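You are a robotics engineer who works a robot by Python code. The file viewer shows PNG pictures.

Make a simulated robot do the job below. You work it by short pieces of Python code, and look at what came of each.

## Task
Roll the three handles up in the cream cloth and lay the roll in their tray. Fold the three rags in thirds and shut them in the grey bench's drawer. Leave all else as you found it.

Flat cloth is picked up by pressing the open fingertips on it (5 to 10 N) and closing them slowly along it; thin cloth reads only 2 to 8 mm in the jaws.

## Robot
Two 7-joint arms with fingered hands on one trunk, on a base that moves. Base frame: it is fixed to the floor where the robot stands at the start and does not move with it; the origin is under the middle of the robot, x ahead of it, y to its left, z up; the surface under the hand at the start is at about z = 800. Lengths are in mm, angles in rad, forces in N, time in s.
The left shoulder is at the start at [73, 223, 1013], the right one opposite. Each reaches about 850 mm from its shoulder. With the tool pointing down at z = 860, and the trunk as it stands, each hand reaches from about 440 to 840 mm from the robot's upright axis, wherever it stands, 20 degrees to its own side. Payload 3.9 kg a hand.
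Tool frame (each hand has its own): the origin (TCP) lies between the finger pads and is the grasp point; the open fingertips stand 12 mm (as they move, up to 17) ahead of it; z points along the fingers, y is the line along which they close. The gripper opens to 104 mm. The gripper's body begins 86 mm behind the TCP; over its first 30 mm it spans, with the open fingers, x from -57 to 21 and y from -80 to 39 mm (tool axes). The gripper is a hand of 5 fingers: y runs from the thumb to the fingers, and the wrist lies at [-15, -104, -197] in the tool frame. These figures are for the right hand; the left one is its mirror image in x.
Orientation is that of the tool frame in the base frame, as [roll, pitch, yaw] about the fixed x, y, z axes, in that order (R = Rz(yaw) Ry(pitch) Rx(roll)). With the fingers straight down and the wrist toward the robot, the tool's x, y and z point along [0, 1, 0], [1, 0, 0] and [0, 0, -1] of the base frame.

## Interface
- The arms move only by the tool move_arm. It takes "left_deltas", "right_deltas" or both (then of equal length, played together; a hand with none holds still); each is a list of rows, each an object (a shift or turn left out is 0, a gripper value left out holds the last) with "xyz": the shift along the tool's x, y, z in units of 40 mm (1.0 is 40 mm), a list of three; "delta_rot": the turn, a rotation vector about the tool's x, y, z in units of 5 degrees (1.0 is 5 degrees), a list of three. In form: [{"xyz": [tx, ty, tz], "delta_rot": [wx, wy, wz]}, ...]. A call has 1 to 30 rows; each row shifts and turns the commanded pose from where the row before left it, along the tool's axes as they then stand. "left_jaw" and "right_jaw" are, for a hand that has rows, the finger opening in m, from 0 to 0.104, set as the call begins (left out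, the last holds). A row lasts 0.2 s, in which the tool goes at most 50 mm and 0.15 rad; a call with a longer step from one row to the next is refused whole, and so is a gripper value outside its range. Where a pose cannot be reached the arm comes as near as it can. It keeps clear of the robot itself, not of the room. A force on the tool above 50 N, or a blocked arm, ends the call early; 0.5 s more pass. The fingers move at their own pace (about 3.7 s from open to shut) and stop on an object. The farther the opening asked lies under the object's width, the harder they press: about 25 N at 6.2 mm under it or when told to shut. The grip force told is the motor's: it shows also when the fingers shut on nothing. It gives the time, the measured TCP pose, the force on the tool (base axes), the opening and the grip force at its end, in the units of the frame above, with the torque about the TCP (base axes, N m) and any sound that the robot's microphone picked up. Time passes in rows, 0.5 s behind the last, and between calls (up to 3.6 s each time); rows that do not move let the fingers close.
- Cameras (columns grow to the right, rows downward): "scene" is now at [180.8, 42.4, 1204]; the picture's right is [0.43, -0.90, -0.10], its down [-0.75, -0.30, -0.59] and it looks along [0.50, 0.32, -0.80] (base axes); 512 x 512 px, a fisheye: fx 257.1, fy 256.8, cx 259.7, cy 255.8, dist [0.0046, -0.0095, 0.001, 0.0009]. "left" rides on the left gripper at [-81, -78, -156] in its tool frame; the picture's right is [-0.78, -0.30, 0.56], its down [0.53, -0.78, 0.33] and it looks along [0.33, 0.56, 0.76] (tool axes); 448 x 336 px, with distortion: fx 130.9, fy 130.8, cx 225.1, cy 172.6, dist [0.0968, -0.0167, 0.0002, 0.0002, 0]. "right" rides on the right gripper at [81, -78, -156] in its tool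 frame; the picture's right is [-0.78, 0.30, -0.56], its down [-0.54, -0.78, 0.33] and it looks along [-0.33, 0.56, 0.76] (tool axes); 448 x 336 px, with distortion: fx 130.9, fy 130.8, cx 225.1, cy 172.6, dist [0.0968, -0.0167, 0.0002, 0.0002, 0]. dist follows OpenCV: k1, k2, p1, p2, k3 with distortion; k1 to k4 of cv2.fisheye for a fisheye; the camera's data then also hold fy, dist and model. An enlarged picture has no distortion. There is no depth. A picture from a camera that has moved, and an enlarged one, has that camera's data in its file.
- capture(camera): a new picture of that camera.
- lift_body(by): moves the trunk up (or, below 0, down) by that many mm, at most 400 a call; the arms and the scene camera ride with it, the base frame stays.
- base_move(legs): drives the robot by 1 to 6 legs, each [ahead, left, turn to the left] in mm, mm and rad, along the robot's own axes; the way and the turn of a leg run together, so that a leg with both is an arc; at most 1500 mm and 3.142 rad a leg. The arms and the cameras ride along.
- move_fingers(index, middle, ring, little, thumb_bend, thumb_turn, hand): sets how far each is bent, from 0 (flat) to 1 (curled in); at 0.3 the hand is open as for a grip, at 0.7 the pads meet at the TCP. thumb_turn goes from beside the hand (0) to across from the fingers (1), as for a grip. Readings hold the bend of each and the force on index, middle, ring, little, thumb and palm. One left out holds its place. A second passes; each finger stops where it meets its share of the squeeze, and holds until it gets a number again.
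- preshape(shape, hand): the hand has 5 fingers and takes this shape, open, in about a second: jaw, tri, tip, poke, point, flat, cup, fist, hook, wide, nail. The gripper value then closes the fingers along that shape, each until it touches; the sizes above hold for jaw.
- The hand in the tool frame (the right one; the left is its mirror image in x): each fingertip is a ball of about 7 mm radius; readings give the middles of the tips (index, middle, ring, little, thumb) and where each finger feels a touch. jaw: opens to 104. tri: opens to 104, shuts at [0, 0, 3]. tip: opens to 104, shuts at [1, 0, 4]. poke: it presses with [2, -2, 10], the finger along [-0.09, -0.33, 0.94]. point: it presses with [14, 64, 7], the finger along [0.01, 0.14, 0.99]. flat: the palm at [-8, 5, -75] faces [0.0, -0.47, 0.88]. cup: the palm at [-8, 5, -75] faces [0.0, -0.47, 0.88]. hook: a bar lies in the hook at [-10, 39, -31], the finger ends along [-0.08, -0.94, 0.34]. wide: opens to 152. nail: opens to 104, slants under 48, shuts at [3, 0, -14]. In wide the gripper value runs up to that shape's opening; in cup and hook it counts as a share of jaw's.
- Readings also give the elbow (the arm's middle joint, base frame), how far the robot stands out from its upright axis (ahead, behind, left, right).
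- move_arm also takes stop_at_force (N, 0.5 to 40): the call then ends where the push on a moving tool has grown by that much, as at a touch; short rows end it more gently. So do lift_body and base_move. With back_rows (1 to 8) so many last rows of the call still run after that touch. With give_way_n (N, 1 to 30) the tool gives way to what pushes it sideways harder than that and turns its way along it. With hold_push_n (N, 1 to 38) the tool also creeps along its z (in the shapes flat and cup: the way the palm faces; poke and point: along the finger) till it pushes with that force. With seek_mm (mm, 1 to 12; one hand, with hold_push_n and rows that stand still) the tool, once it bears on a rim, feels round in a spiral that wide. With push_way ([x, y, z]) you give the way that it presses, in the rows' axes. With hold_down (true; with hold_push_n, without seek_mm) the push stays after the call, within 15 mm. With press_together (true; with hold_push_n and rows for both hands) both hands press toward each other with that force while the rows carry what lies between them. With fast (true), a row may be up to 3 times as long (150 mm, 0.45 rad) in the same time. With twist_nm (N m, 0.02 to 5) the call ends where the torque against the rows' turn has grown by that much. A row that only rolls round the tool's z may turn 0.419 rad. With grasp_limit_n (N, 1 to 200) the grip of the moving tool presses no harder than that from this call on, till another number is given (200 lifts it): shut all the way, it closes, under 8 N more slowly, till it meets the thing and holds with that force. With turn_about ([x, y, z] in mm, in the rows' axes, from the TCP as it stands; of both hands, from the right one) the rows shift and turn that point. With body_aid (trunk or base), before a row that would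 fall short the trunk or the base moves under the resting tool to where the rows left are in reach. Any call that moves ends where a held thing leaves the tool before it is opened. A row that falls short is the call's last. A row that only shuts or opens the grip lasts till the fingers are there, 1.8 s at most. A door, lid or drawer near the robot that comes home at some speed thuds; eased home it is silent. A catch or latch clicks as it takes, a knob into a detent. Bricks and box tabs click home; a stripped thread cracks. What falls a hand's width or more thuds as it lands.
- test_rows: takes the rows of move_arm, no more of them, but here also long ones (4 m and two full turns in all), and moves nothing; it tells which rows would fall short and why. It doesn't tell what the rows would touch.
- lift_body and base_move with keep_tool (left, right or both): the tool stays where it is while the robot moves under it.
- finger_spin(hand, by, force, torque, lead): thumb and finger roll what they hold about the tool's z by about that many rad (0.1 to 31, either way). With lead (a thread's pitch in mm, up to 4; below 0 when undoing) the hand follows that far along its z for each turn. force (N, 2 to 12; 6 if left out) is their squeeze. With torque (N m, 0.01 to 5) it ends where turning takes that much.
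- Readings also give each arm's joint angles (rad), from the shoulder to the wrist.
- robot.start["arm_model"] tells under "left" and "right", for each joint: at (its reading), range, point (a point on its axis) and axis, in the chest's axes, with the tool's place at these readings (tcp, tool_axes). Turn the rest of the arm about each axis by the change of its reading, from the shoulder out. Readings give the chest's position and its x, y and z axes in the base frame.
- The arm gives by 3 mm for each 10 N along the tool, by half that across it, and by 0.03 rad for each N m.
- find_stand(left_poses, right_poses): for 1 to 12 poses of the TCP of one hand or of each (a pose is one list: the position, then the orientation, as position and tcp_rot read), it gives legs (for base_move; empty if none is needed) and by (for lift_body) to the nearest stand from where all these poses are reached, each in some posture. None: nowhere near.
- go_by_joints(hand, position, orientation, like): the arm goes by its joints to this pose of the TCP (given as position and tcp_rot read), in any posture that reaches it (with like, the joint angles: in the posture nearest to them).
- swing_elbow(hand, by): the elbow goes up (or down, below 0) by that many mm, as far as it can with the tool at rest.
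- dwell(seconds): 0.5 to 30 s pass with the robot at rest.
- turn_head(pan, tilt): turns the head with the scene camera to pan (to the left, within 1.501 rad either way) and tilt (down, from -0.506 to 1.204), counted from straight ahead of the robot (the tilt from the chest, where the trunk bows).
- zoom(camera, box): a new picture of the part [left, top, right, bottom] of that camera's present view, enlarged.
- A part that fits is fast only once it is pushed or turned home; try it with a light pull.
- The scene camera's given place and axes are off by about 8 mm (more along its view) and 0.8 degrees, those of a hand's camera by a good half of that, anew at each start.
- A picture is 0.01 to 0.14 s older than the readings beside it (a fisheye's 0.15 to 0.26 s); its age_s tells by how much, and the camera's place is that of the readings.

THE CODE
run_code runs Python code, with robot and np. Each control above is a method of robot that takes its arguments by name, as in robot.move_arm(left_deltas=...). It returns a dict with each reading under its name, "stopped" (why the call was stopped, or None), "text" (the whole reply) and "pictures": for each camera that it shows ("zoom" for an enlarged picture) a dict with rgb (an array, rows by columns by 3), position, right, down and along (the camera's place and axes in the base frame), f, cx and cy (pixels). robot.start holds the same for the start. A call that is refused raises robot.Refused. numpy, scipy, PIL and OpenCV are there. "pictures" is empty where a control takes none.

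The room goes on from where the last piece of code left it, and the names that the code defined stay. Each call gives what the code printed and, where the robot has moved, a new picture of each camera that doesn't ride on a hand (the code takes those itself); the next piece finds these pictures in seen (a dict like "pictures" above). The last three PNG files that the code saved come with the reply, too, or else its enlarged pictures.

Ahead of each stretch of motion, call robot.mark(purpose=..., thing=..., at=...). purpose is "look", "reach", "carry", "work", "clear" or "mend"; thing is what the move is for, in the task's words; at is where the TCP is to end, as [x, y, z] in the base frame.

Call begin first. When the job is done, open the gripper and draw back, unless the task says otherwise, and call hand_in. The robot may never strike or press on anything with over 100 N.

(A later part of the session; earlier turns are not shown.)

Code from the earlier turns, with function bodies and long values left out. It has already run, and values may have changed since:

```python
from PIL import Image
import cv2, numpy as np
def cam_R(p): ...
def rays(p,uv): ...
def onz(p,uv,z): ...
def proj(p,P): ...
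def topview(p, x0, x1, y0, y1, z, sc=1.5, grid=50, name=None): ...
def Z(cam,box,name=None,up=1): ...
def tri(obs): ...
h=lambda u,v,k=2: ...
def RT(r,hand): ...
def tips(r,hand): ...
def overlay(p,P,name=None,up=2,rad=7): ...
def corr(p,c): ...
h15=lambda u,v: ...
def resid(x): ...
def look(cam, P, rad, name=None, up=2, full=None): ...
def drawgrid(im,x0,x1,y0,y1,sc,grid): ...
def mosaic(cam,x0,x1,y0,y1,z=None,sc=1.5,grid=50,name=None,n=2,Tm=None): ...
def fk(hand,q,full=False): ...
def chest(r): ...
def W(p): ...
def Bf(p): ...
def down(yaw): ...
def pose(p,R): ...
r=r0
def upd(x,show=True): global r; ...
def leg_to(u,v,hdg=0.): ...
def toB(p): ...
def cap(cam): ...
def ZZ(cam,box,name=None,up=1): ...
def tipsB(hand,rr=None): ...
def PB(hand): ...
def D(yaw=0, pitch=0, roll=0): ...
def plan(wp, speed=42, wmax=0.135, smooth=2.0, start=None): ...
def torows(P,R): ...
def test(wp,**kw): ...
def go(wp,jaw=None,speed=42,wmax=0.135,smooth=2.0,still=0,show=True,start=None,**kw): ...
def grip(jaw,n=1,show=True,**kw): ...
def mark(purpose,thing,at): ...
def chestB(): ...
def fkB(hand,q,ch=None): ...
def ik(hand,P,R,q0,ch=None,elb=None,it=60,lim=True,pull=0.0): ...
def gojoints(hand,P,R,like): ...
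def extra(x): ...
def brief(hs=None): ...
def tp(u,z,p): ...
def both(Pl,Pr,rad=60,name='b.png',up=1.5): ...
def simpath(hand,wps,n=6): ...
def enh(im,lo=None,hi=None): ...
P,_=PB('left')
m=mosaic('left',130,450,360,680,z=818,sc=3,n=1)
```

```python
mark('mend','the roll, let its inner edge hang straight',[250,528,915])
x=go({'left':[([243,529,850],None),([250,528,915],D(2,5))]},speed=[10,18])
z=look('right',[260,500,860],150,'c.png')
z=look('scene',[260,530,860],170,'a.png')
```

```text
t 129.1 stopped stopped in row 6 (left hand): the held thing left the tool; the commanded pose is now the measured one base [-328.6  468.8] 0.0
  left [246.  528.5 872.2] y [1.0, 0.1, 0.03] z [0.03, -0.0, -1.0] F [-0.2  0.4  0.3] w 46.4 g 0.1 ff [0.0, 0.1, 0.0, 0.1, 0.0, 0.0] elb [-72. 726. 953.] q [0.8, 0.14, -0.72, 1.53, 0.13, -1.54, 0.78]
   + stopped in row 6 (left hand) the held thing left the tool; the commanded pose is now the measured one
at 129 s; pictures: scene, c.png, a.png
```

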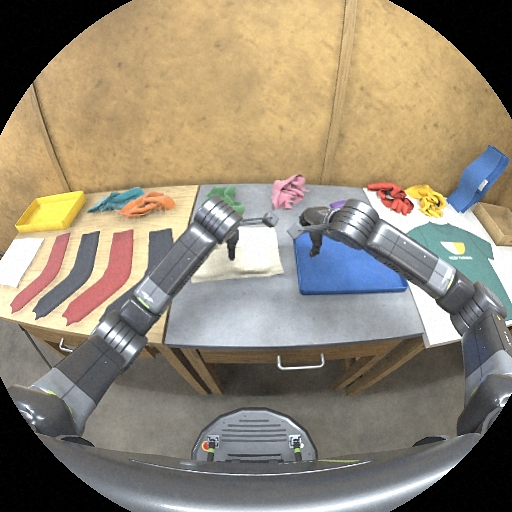

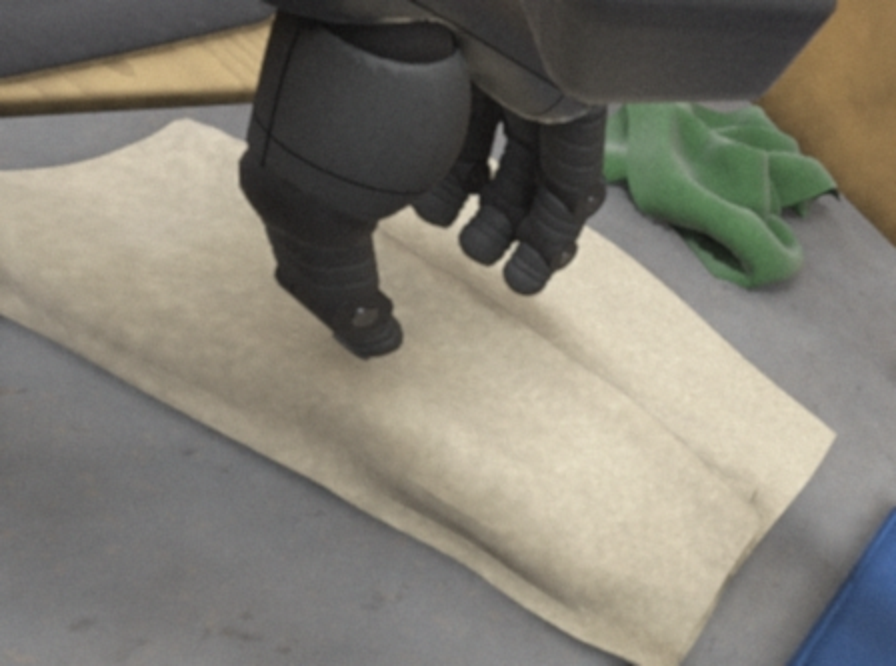

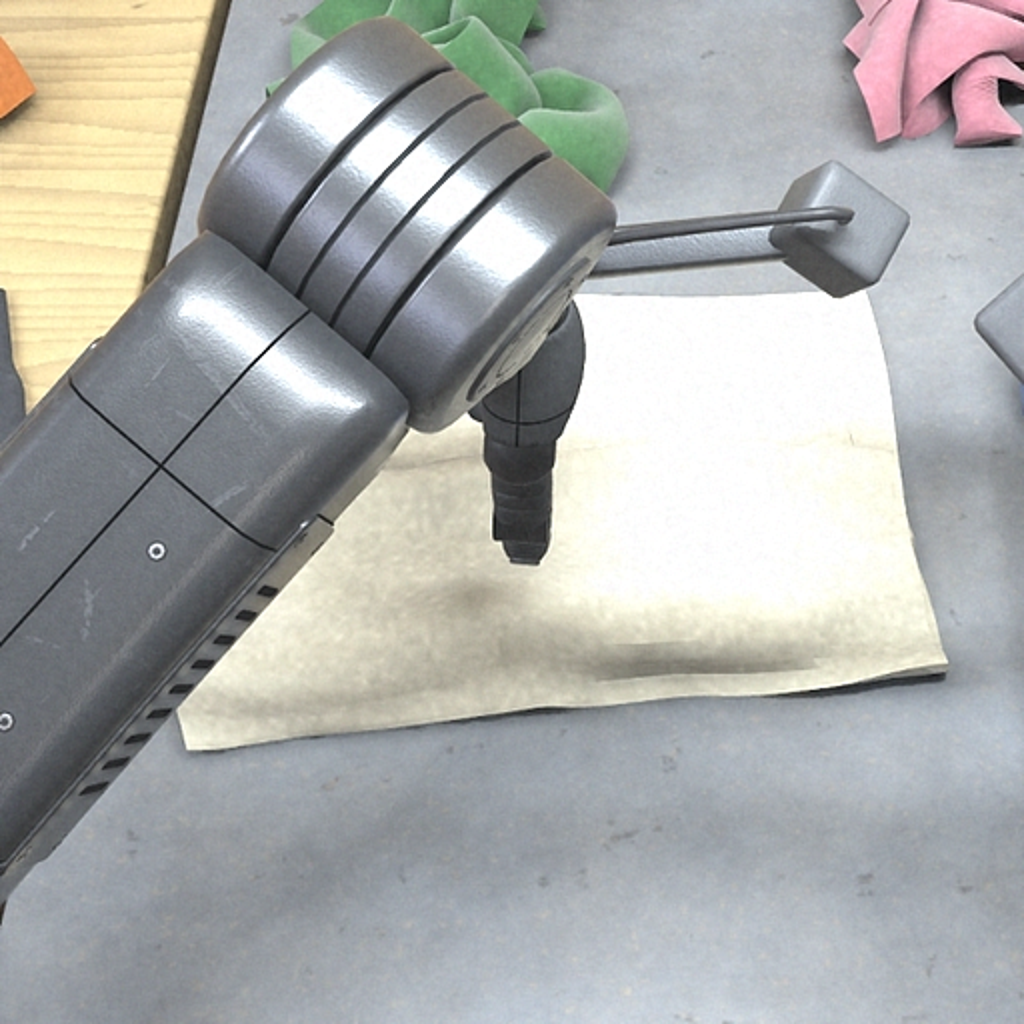

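```python
Rf=D(6,30); mt=np.array([10.9,105.8,-18.8])
tgt=np.array([385,548,846])-Rf@mt
mark('mend','the roll, roll it back to free its doubled edge',tgt+[-180,-19,-12])
x=upd(robot.preshape(shape='flat',hand='left'),False)
x=go({'left':[(tgt+[-10,-1,30],Rf),(tgt,None)]},speed=[25,10])
x=go({'left':[(tgt+[0,0,-18],None)]},speed=5,smooth=0,stop_at_force=2)
print(tipsB('left'))
P,_=PB('left')
x=go({'left':[(P+[-100,-10.5,0],None)]},speed=10,hold_push_n=3)
print(tipsB('left'))
def bview(x0=60,x1=450,z=818):
    m=mosaic('right',x0,x1,360,700,z=z,sc=2.3,n=1); a=drawgrid(enh(m,60,245),x0,x1,360,700,2.3,50)
    m=mosaic('scene',x0,x1,360,700,z=z,sc=2.3,n=1); b=drawgrid(enh(m,60,256),x0,x1,360,700,2.3,50)
    Image.fromarray(np.hstack([a,b])).save('a.png')
bview()
z=look('right',[220,480,815],130,'c.png')
```

```text
t 132.4 stopped None base [-328.6  468.8] 0.0
  left [304.1 528.1 776.7] y [0.86, 0.09, 0.5] z [0.5, 0.05, -0.87] F [0.1 0.2 0.9] w 0.0 g 0.1 ff [0.0, 0.0, 0.0, 0.0, 0.1, 0.0] elb [-117.  720.  912.] q [0.62, 0.13, -0.86, 1.25, -0.54, -0.92, 1.23]
t 133.8 stopped stopped in row 4 (left hand): the force on the tool changed by as much as was asked; the commanded pose now lies on the row's line, as far along as the tool got base [-328.6  468.8] 0.0
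  left [304.7 528.4 767.7] y [0.86, 0.09, 0.5] z [0.49, 0.05, -0.87] F [0.2 0.6 1.9] w 0.0 g 0.1 ff [0.1, 0.1, 0.1, 0.0, 0.1, 0.1] elb [-118.  717.  911.] q [0.62, 0.12, -0.86, 1.22, -0.56, -0.89, 1.25]
   + stopped in row 4 (left hand) the force on the tool changed by as much as was asked; the commanded pose now lies on the row's line, as far along as the tool got
[[376.7 525.  836.8]
 [385.1 548.6 836.6]
 [373.3 568.7 837.6]
 [345.7 589.1 836.8]
 [334.3 490.3 837.1]]
t 136.7 stopped None base [-328.6  468.8] 0.0
  left [204.8 517.9 767.1] y [0.86, 0.09, 0.5] z [0.5, 0.05, -0.87] F [-0.4 -0.1  3.5] w 0.0 g 0.1 ff [0.0, 0.1, 0.0, 0.0, 0.0, 0.0] elb [-186.  740.  876.] q [0.39, 0.19, -0.88, 1.59, -0.66, -1.08, 1.22]
[[276.7 514.5 836.2]
 [285.1 538.2 836.1]
 [273.2 558.2 837. ]
 [245.7 578.6 836.3]
 [234.5 478.4 836.5]]
at 137 s; pictures: scene, a.png, c.png
```

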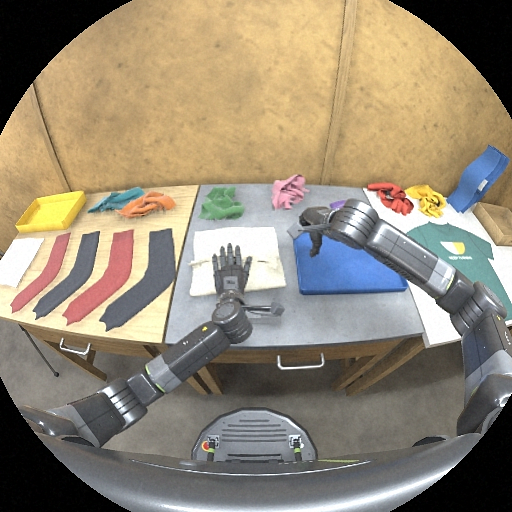

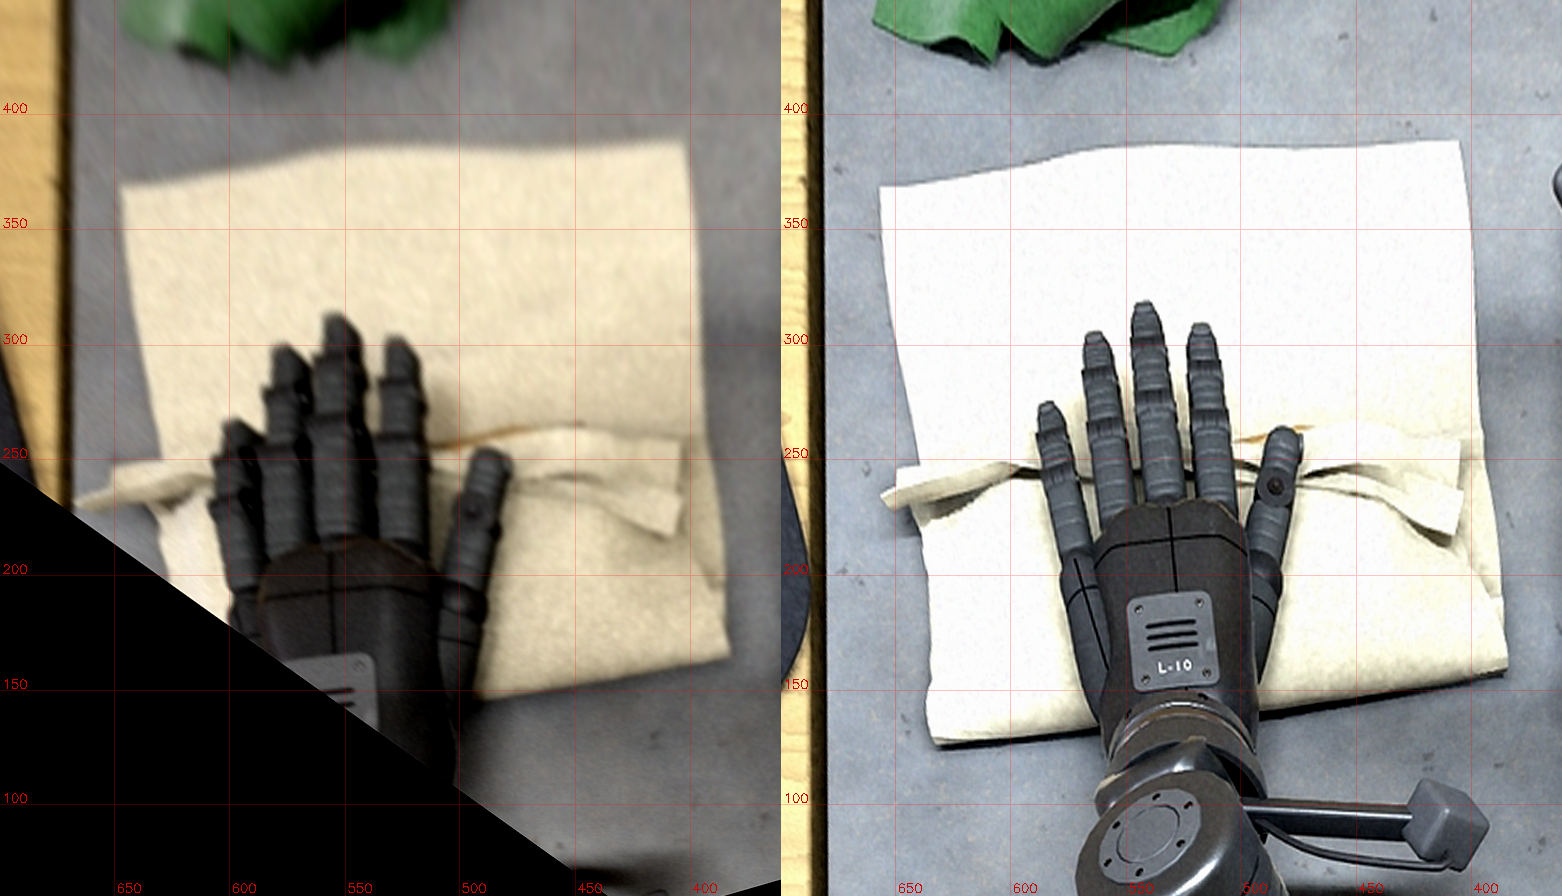

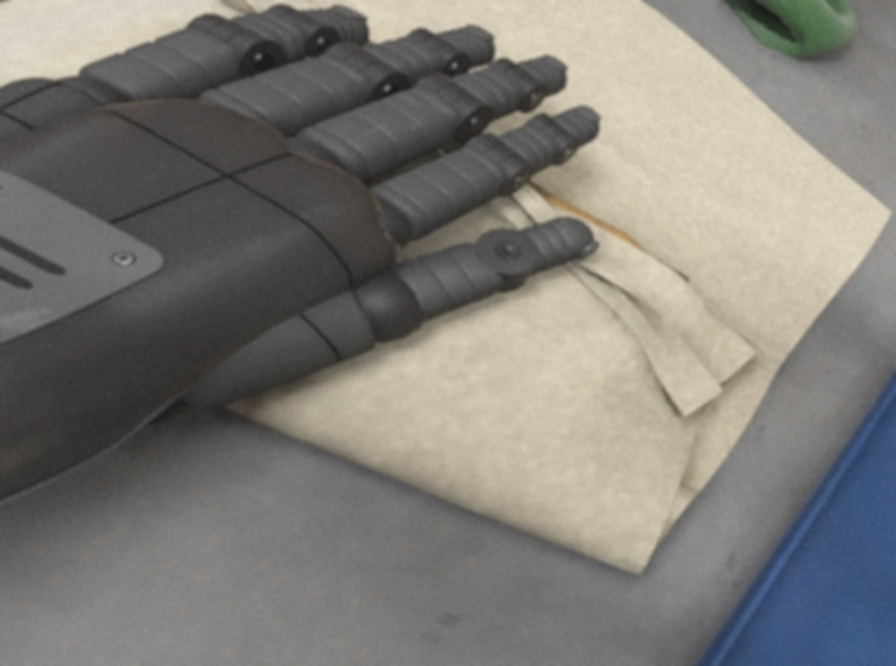

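```python
P,_=PB('left')
mark('mend','edge of the cream cloth',[235,560,880])
x=go({'left':[(P+[0,0,35],None),([215,600,890],D(3,0))]},speed=[12,25])
x=upd(robot.preshape(shape='jaw',hand='left'),False)
bview()
z=look('right',[210,520,815],150,'c.png')
z=look('left',[210,520,815],150,'b.png')
```

```text
t 139.3 stopped None base [-328.6  468.8] 0.0
  left [214.8 600.9 889.3] y [1.0, 0.05, 0.0] z [0.0, -0.0, -1.0] F [-0.1  0.   0.3] w 0.0 g 0.1 ff [0.0, 0.0, 0.0, 0.0, 0.0, 0.0] elb [-99. 778. 940.] q [0.71, 0.29, -0.57, 1.76, 0.24, -1.62, 0.64]
at 140 s; pictures: scene, a.png, c.png, b.png
```

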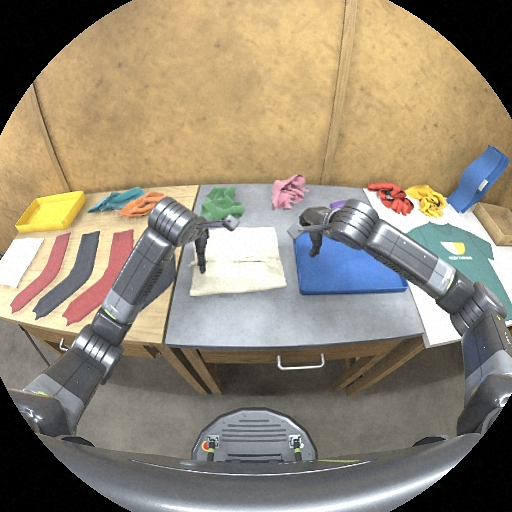

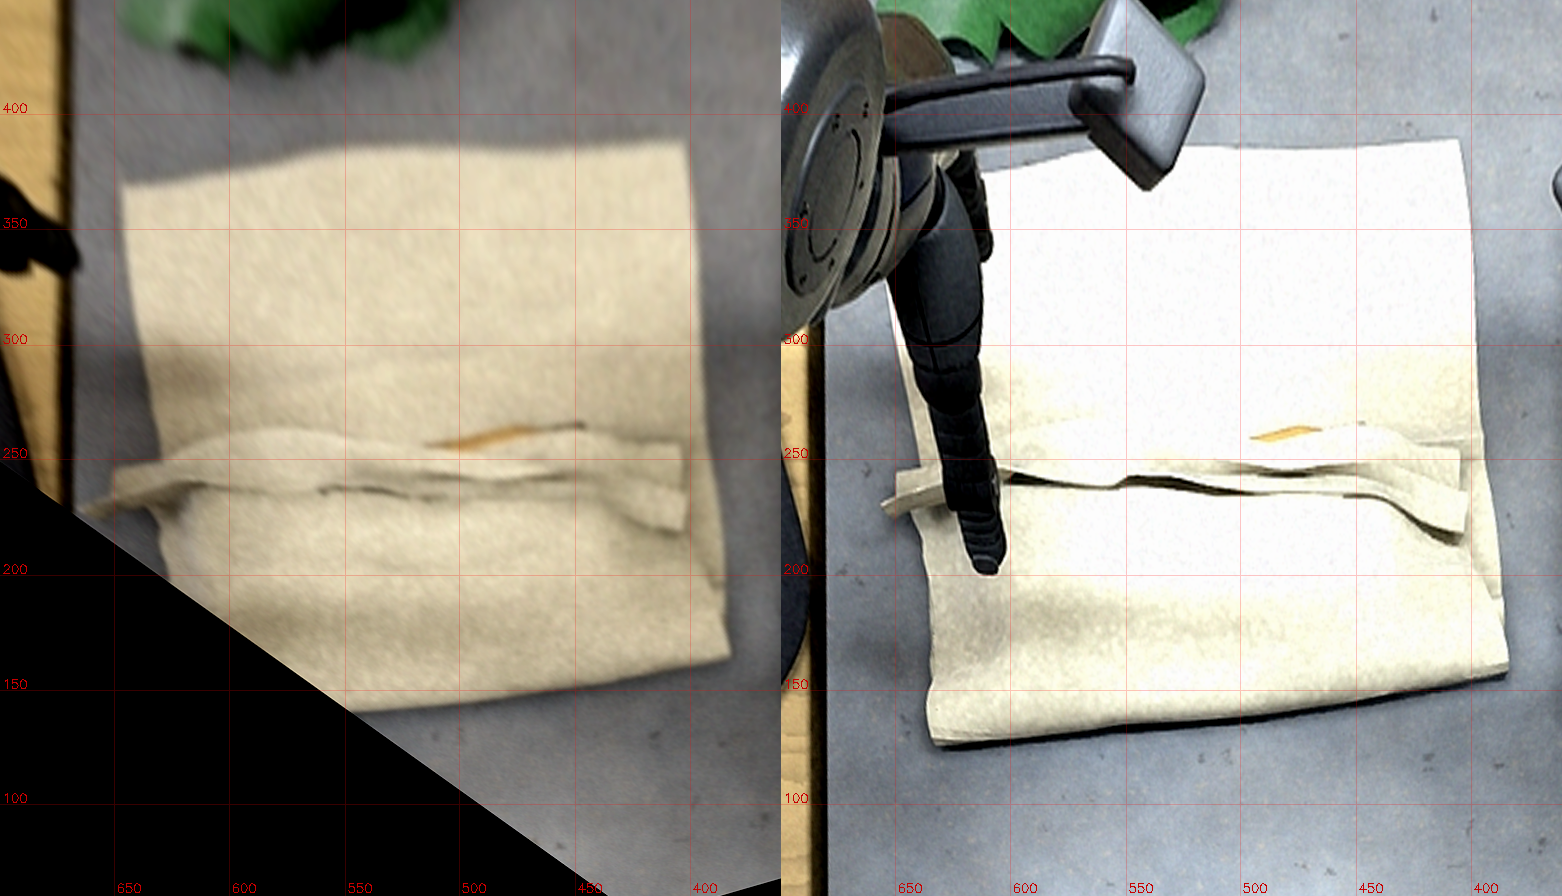

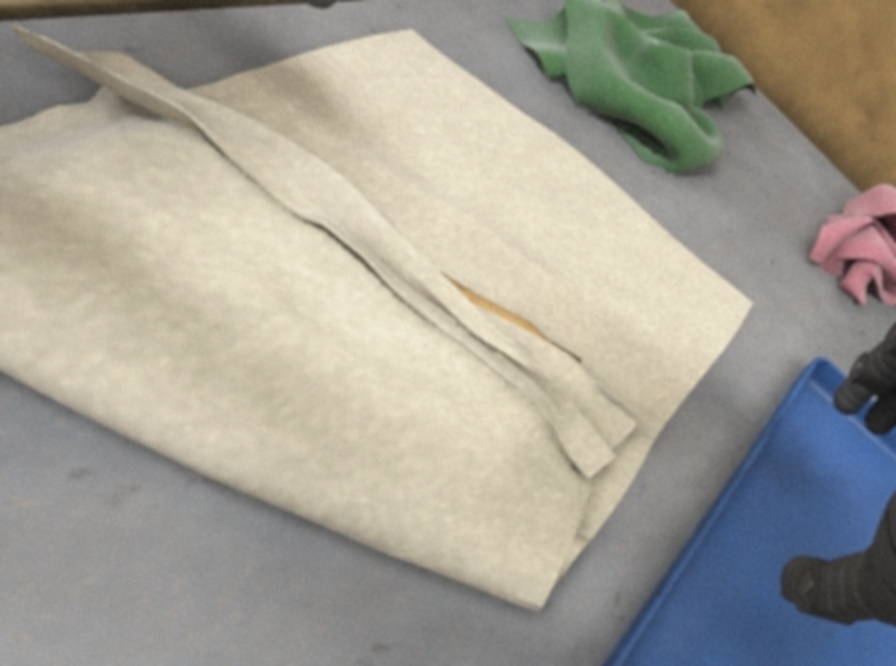

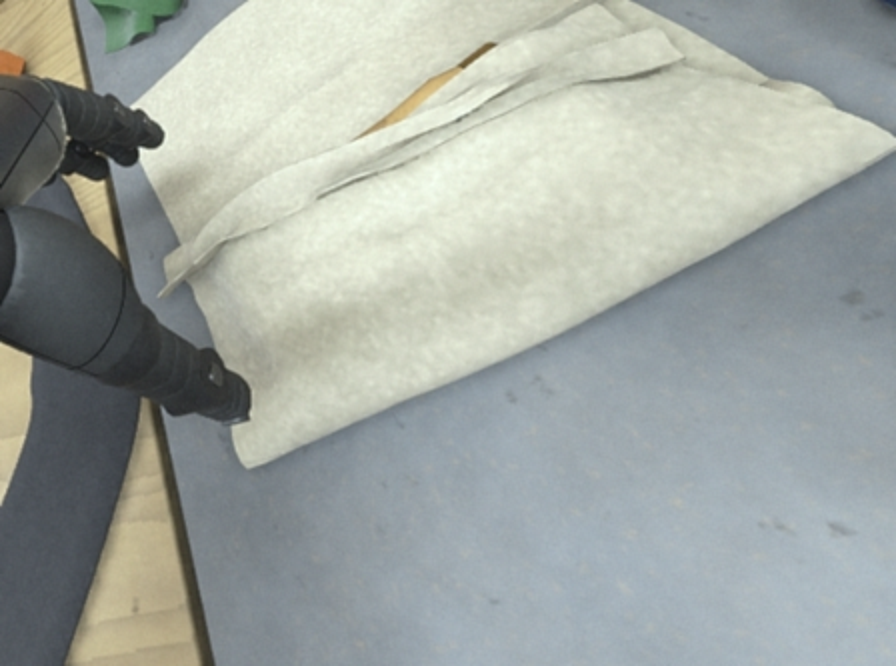

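```python
def trio(P,rad,name='a.png',cams=('scene','left','right'),sz=600,gam=None):
    zs=[look(c,P,rad) for c in cams]; ims=[]
    for z in zs:
        k=sz/z['rgb'].shape[0]; z['k']=k
        im=cv2.resize(z['rgb'],None,fx=k,fy=k,interpolation=cv2.INTER_CUBIC); ims.append(im[:sz])
    off=np.r_[0,np.cumsum([i.shape[1] for i in ims])]
    for z,o in zip(zs,off): z['off']=o
    im=np.hstack([np.pad(i,((0,sz-i.shape[0]),(0,0),(0,0))) for i in ims])
    if gam: im=(255*(im/255.)**gam).astype(np.uint8)
    Image.fromarray(im).save(name); print('offsets',off); return zs
def tri3(zs,*uvs):
    obs=[]
    for u,v in uvs:
        z=[z for z in zs if z['off']<=u][-1]; obs.append((z,((u-z['off']+.5)/z['k']-.5,(v+.5)/z['k']-.5)))
    return tri(obs)
zr=trio([240,425,815],45,'a.png',sz=500,gam=1.6)
zl=trio([238,635,822],45,'b.png',sz=500,gam=1.6)
```

```text
offsets [   0  500 1173 1846]
offsets [   0  500 1173 1846]
at 140 s; pictures: a.png, b.png
```

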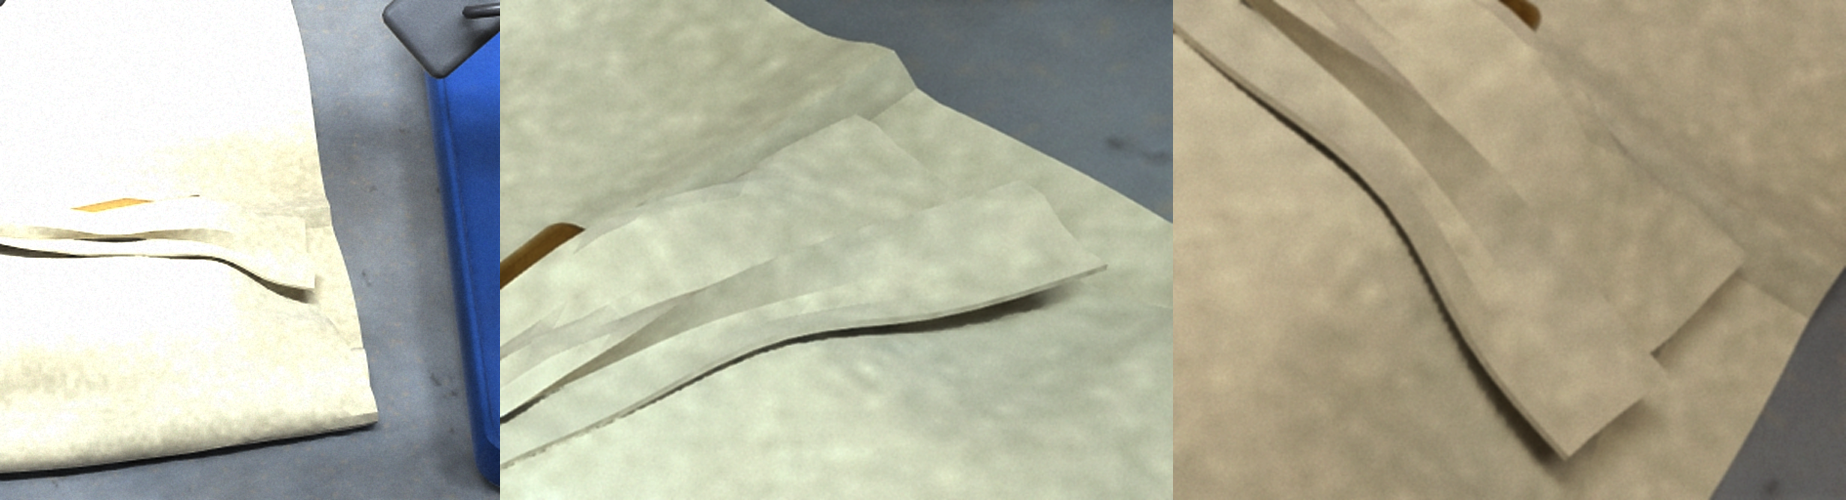

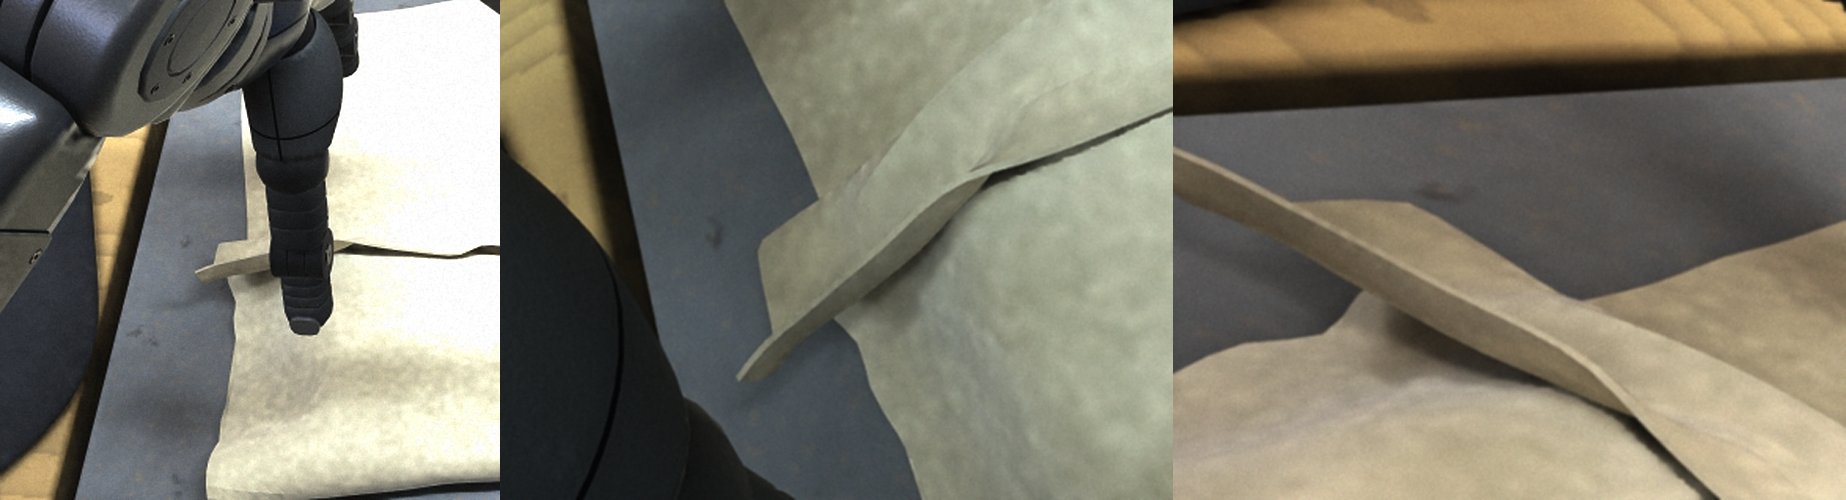

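```python
print('R corner',*tri3(zr,(314,288),(1106,265),(1568,457)))
print('R ridge',*tri3(zr,(305,216),(858,117),(1744,258)))
print('R mid',*tri3(zr,(1027,181),(1672,378)))
print('R base crease',*tri3(zr,(916,90),(1806,317)))
print('ferrule',*tri3(zr,(198,196),(583,229),(1539,24)))
print('L corner',*tri3(zl,(195,271),(738,378)))
print('L ridge',*tri3(zl,(219,243),(760,245),(1408,204)))
print('L edge',*tri3(zl,(990,172),(1632,413)))
print('L margin',*tri3(zl,(232,304),(858,343),(1323,333)))
```

```text
R corner [219.  403.1 816.8] [0.8 1.4 0.7]
R ridge [260.6 404.1 809.7] [1.4 1.6 0.3]
R mid [236.1 400.1 814.2] [1.2 1.2]
R base crease [264.5 392.1 799.5] [0.9 0.9]
ferrule [263.2 445.3 818.8] [1.6 2.1 1.6]
L corner [218.4 651.3 833.4] [0.4 0.4]
L ridge [244.6 649.9 817.9] [0.4 1.  0.7]
L edge [234.8 602.1 825.3] [1.1 1.1]
L margin [226.8 644.8 802.9] [0.5 1.3 1.3]
at 140 s; pictures: none, as the robot has not moved
```

```python
SHOW=['left','right']
mark('mend','edge of the cream cloth',[241,420,816])
x=go({'right':[([241,420,865],D(5)),([241,420,816.5],None)],'left':[([232,637,865],D(3)),([232,637,818],None)]},speed=[12,9],jaw={'right':46,'left':38})
x=grip({'right':0,'left':0},n=3,grasp_limit_n=25)
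both(PB('left')[0],PB('right')[0],55);
```

```text
t 145.0 stopped None base [-328.6  468.8] 0.0
  left [232.7 637.2 818.3] y [1.0, 0.06, 0.0] z [0.0, 0.01, -1.0] F [-0.  -0.1  0.3] w 39.0 g 0.1 ff [0.0, 0.0, 0.1, 0.0, 0.0, 0.0] elb [-123.  793.  925.] q [0.62, 0.34, -0.56, 1.61, 0.22, -1.4, 0.59]
  right [240.9 421.1 816.7] y [1.0, 0.09, 0.01] z [0.01, 0.0, -1.0] F [ 0.   0.1 -0.2] w 45.4 g 0.1 ff [0.0, 0.0, 0.0, 0.1, 0.0, 0.0] elb [ -44.  152. 1008.] q [1.02, 0.35, -1.21, 1.46, 0.48, -1.23, 0.98]
t 148.1 stopped None base [-328.6  468.8] 0.0
  left [232.7 637.  818.7] y [1.0, 0.06, 0.0] z [0.0, 0.01, -1.0] F [ 0.1 -0.3  1. ] w 0.0 g 25.5 ff [0.0, 0.0, 0.0, 0.0, 0.0, 0.0] elb [-123.  792.  925.] q [0.62, 0.34, -0.56, 1.61, 0.22, -1.4, 0.59]
  right [240.9 421.1 816.9] y [1.0, 0.09, 0.01] z [0.01, 0.0, -1.0] F [0.  0.2 0.5] w 0.0 g 25.1 ff [0.1, 0.0, 0.1, 0.0, 0.0, 0.0] elb [ -44.  152. 1009.] q [1.02, 0.35, -1.21, 1.46, 0.48, -1.23, 0.98]
   + left_mean force [0.05, 0.01, 0.66]
   + right_mean force [0.02, 0.15, 0.07]
at 148 s; pictures: scene, b.png
```

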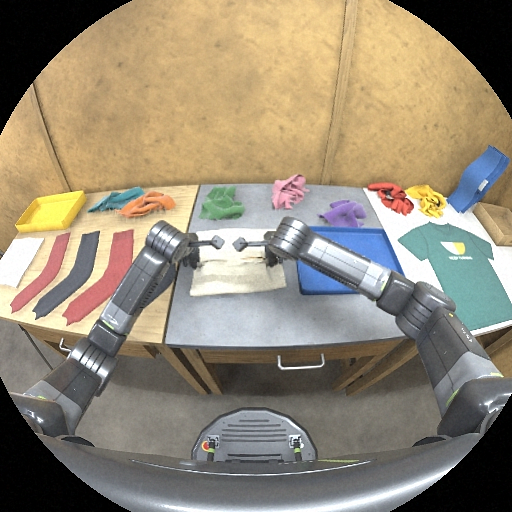

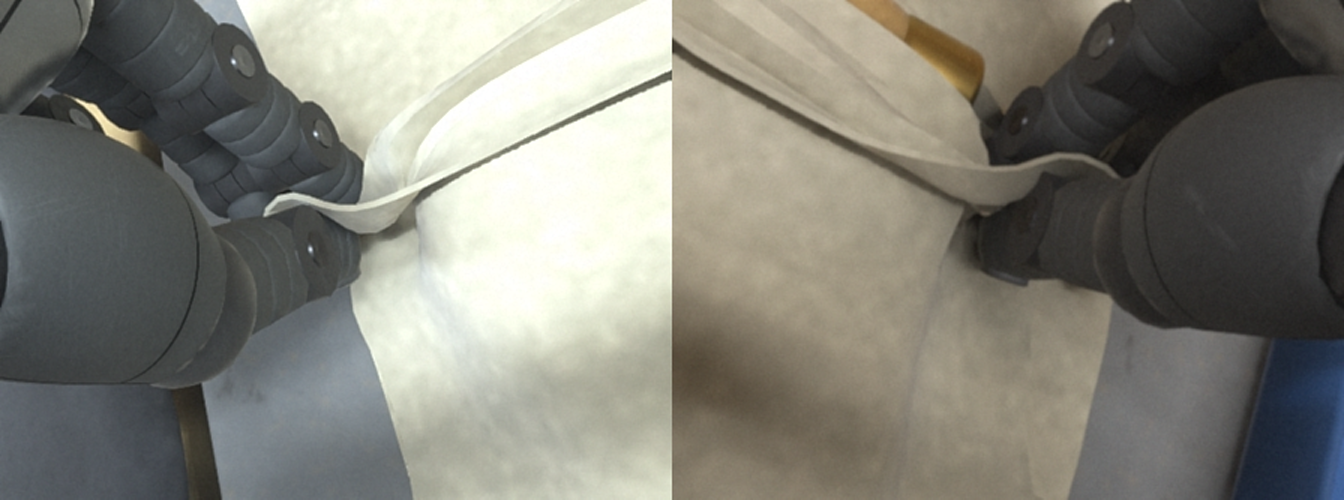

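```python
mark('mend','edge of the cream cloth, tuck it snug',[240,420,815])
x=go({'right':[([248,421,836],None),([283,424,833],None),([284,424,816],None),([244,420,815.5],None)],'left':[([238,638,836],None),([262,642,833],None),([263,642,816],None),([226,638,815.5],None)]},speed=[9,12,7,8],smooth=1.5)
m=mosaic('scene',80,450,340,720,z=815,sc=2,name='a.png',n=2)
both([200,580,820],[200,470,820],110);
```

```text
t 151.8 stopped None base [-328.6  468.8] 0.0
  left [226.2 638.  816.2] y [1.0, 0.06, 0.0] z [0.0, 0.0, -1.0] F [ 1.3 -1.1  2.6] w 0.0 g 24.7 ff [0.0, 0.0, 0.1, 0.0, 0.0, 0.0] elb [-127.  797.  925.] q [0.6, 0.35, -0.56, 1.63, 0.22, -1.4, 0.61]
  right [244.  419.1 815.5] y [1.0, 0.09, -0.0] z [-0.0, -0.0, -1.0] F [0.5 0.6 0.3] w 0.0 g 24.5 ff [0.1, 0.1, 0.0, 0.0, 0.1, 0.0] elb [ -43.  153. 1010.] q [1.02, 0.35, -1.21, 1.44, 0.49, -1.22, 0.97]
at 153 s; pictures: scene, a.png, b.png
```

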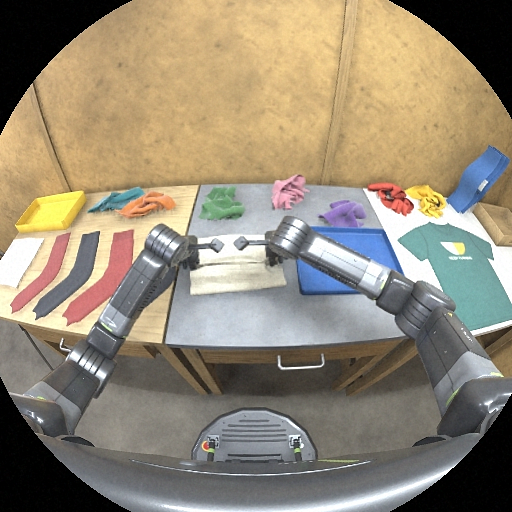

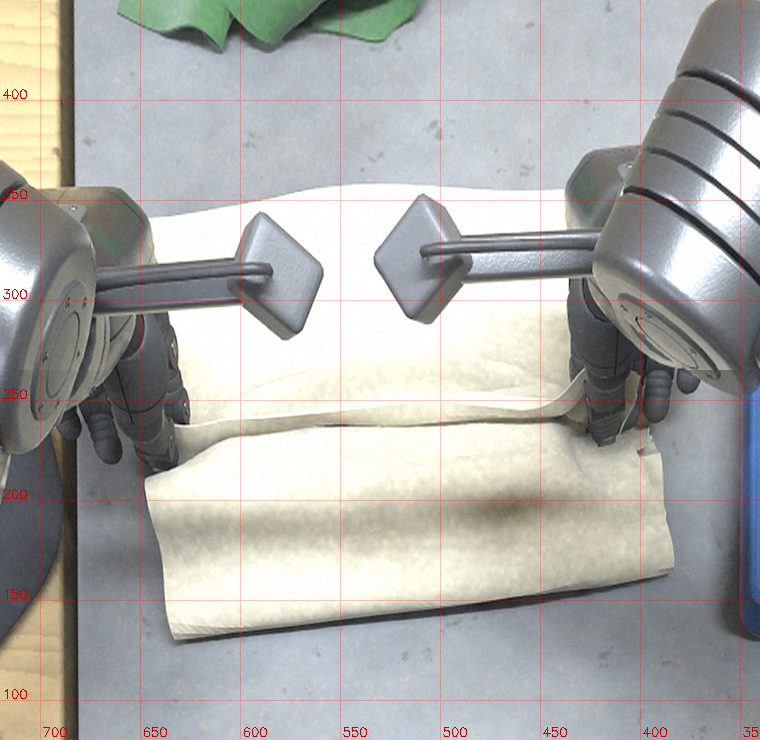

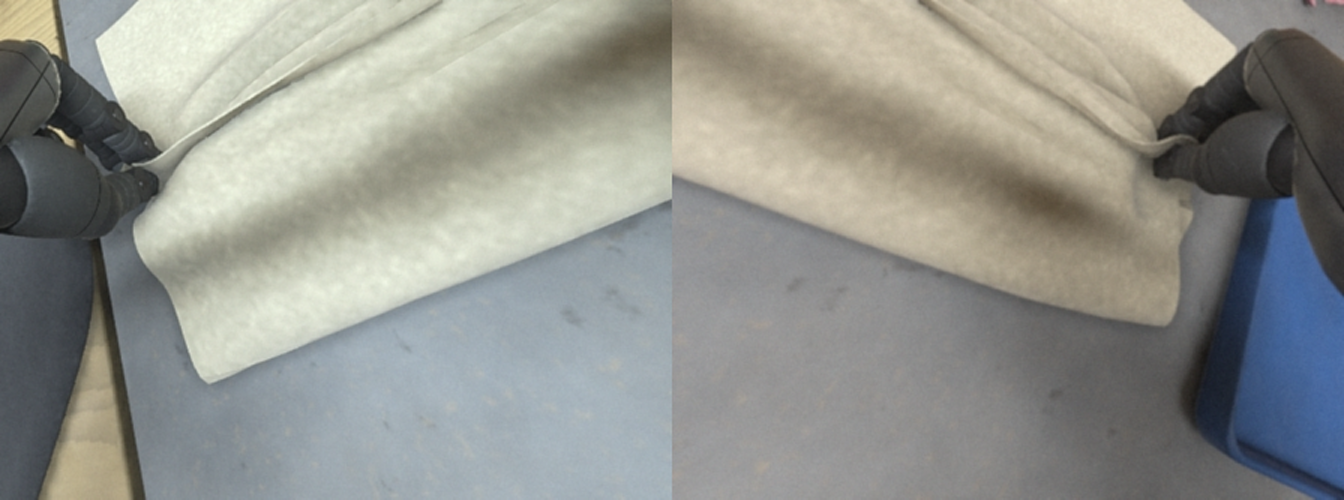

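```python
x=go({'right':[([242,418,820.5],None),([208,415,820.5],None)],'left':[([224,638,821],None),([190,635,821],None)]},speed=[4,7],smooth=1.5)
m=mosaic('scene',60,430,340,720,z=815,sc=2,name='a.png',n=2)
both([170,580,820],[170,470,820],110);
```

```text
t 158.7 stopped None base [-328.6  468.8] 0.0
  left [189.8 635.1 820. ] y [1.0, 0.06, -0.0] z [-0.0, 0.0, -1.0] F [ 0.6 -0.3  0.9] w 0.0 g 24.6 ff [0.0, 0.0, 0.0, 0.1, 0.0, 0.1] elb [-149.  807.  914.] q [0.53, 0.39, -0.56, 1.79, 0.21, -1.47, 0.65]
  right [208.3 415.  820. ] y [1.0, 0.09, -0.0] z [-0.0, -0.0, -1.0] F [0.6 0.7 0. ] w 0.0 g 24.5 ff [0.0, 0.0, 0.0, 0.0, 0.0, 0.0] elb [ -55.  133. 1003.] q [0.98, 0.41, -1.21, 1.61, 0.46, -1.3, 1.03]
at 160 s; pictures: scene, a.png, b.png
```

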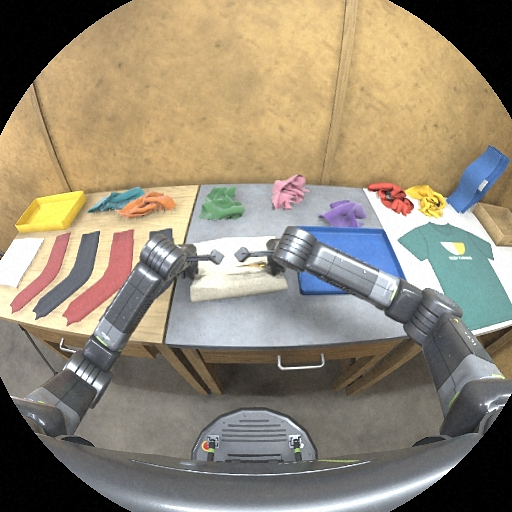

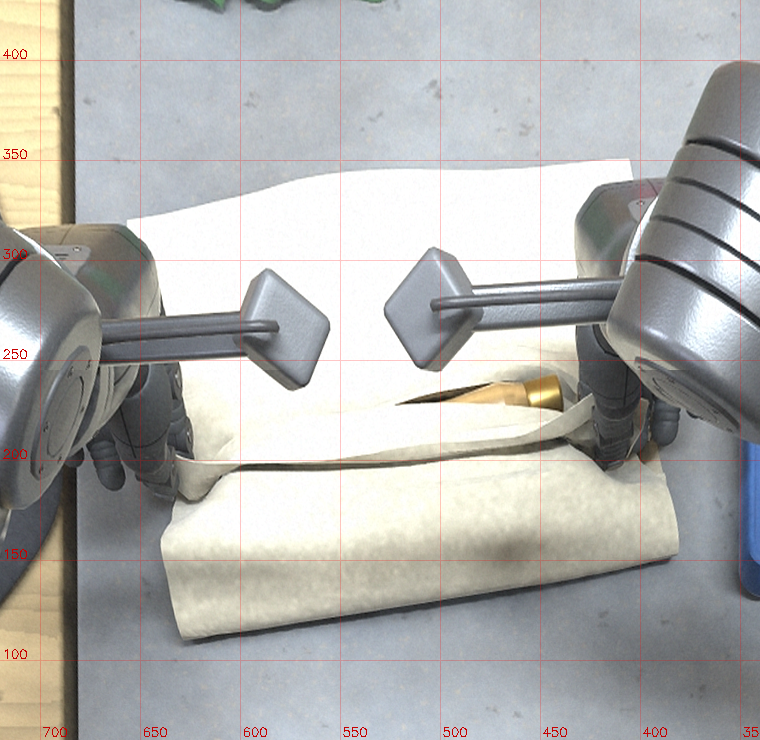

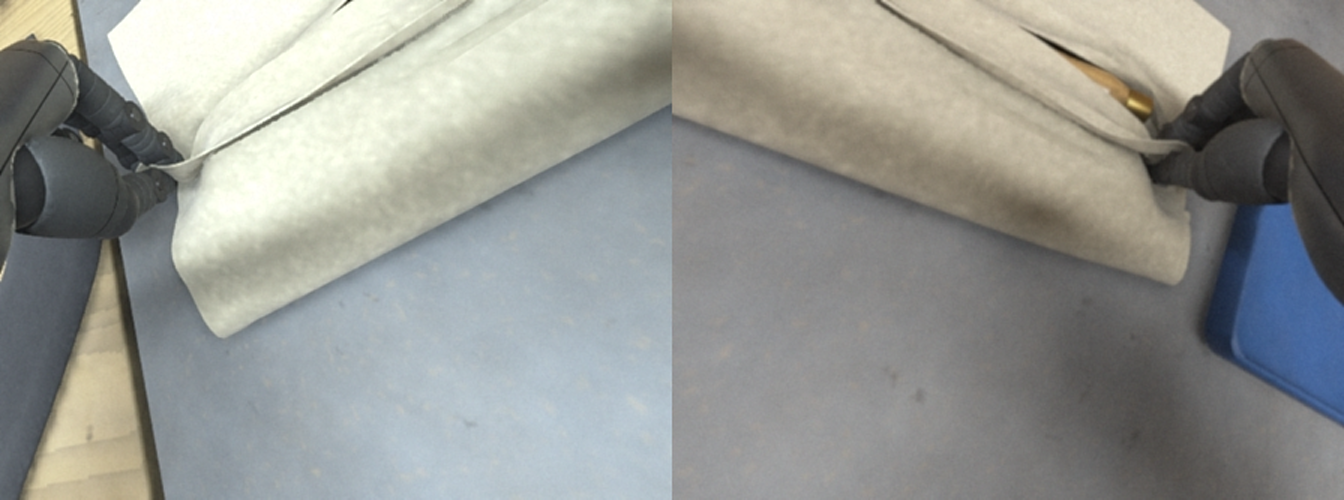

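```python
mark('mend','edge of the cream cloth, lay it back',[72,403,818])
x=go({'right':[([200,415,845],None),([85,405,840],None),([72,403,818],None)],'left':[([180,634,845],None),([58,623,840],None),([45,621,818],None)]},speed=[12,20,10])
x=grip({'right':18,'left':18},show=False)
Rf=D(6,28)
x=go({'right':[([72,403,865],None),([150,300,915],D(10,10))],'left':[([45,621,865],None),([190,545,880],D(6,15))]},speed=[16,30])
x=upd(robot.preshape(shape='flat',hand='left'),False)
bview(-20,400,813)
z=look('right',[140,520,815],170,'c.png')
```

```text
t 163.6 stopped None base [-328.6  468.8] 0.0
  left [ 45.  621.  817.4] y [1.0, 0.06, -0.0] z [-0.0, 0.0, -1.0] F [0.1 0.2 0.8] w 0.0 g 25.0 ff [0.1, 0.1, 0.0, 0.0, 0.1, 0.1] elb [-241.  839.  891.] q [0.22, 0.49, -0.62, 2.27, 0.06, -1.63, 0.81]
  right [ 71.4 403.6 818. ] y [1.0, 0.09, -0.0] z [-0.0, -0.0, -1.0] F [ 0.2 -0.  -0.4] w 0.0 g 25.0 ff [0.1, 0.0, 0.1, 0.0, 0.1, 0.1] elb [-103.   87.  978.] q [0.82, 0.57, -1.28, 2.11, 0.3, -1.54, 1.25]
t 166.3 stopped stopped in row 4 (right hand): the held thing left the tool; the commanded pose is now the measured one base [-328.6  468.8] 0.0
  left [ 47.2 620.1 854. ] y [1.0, 0.06, -0.0] z [-0.0, 0.0, -1.0] F [-0.2  0.4  0.1] w 18.2 g 0.1 ff [0.0, 0.0, 0.1, 0.0, 0.0, 0.1] elb [-219.  832.  894.] q [0.29, 0.47, -0.59, 2.33, 0.11, -1.76, 0.78]
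  right [ 74.1 400.8 855.1] y [1.0, 0.09, -0.0] z [-0.0, 0.0, -1.0] F [ 0.2 -0.1 -0.9] w 18.2 g 0.0 ff [0.0, 0.1, 0.0, 0.0, 0.1, 0.0] elb [-90.  85. 994.] q [0.88, 0.57, -1.24, 2.16, 0.39, -1.61, 1.24]
   + stopped in row 4 (right hand) the held thing left the tool; the commanded pose is now the measured one
at 167 s; pictures: scene, a.png, c.png
```

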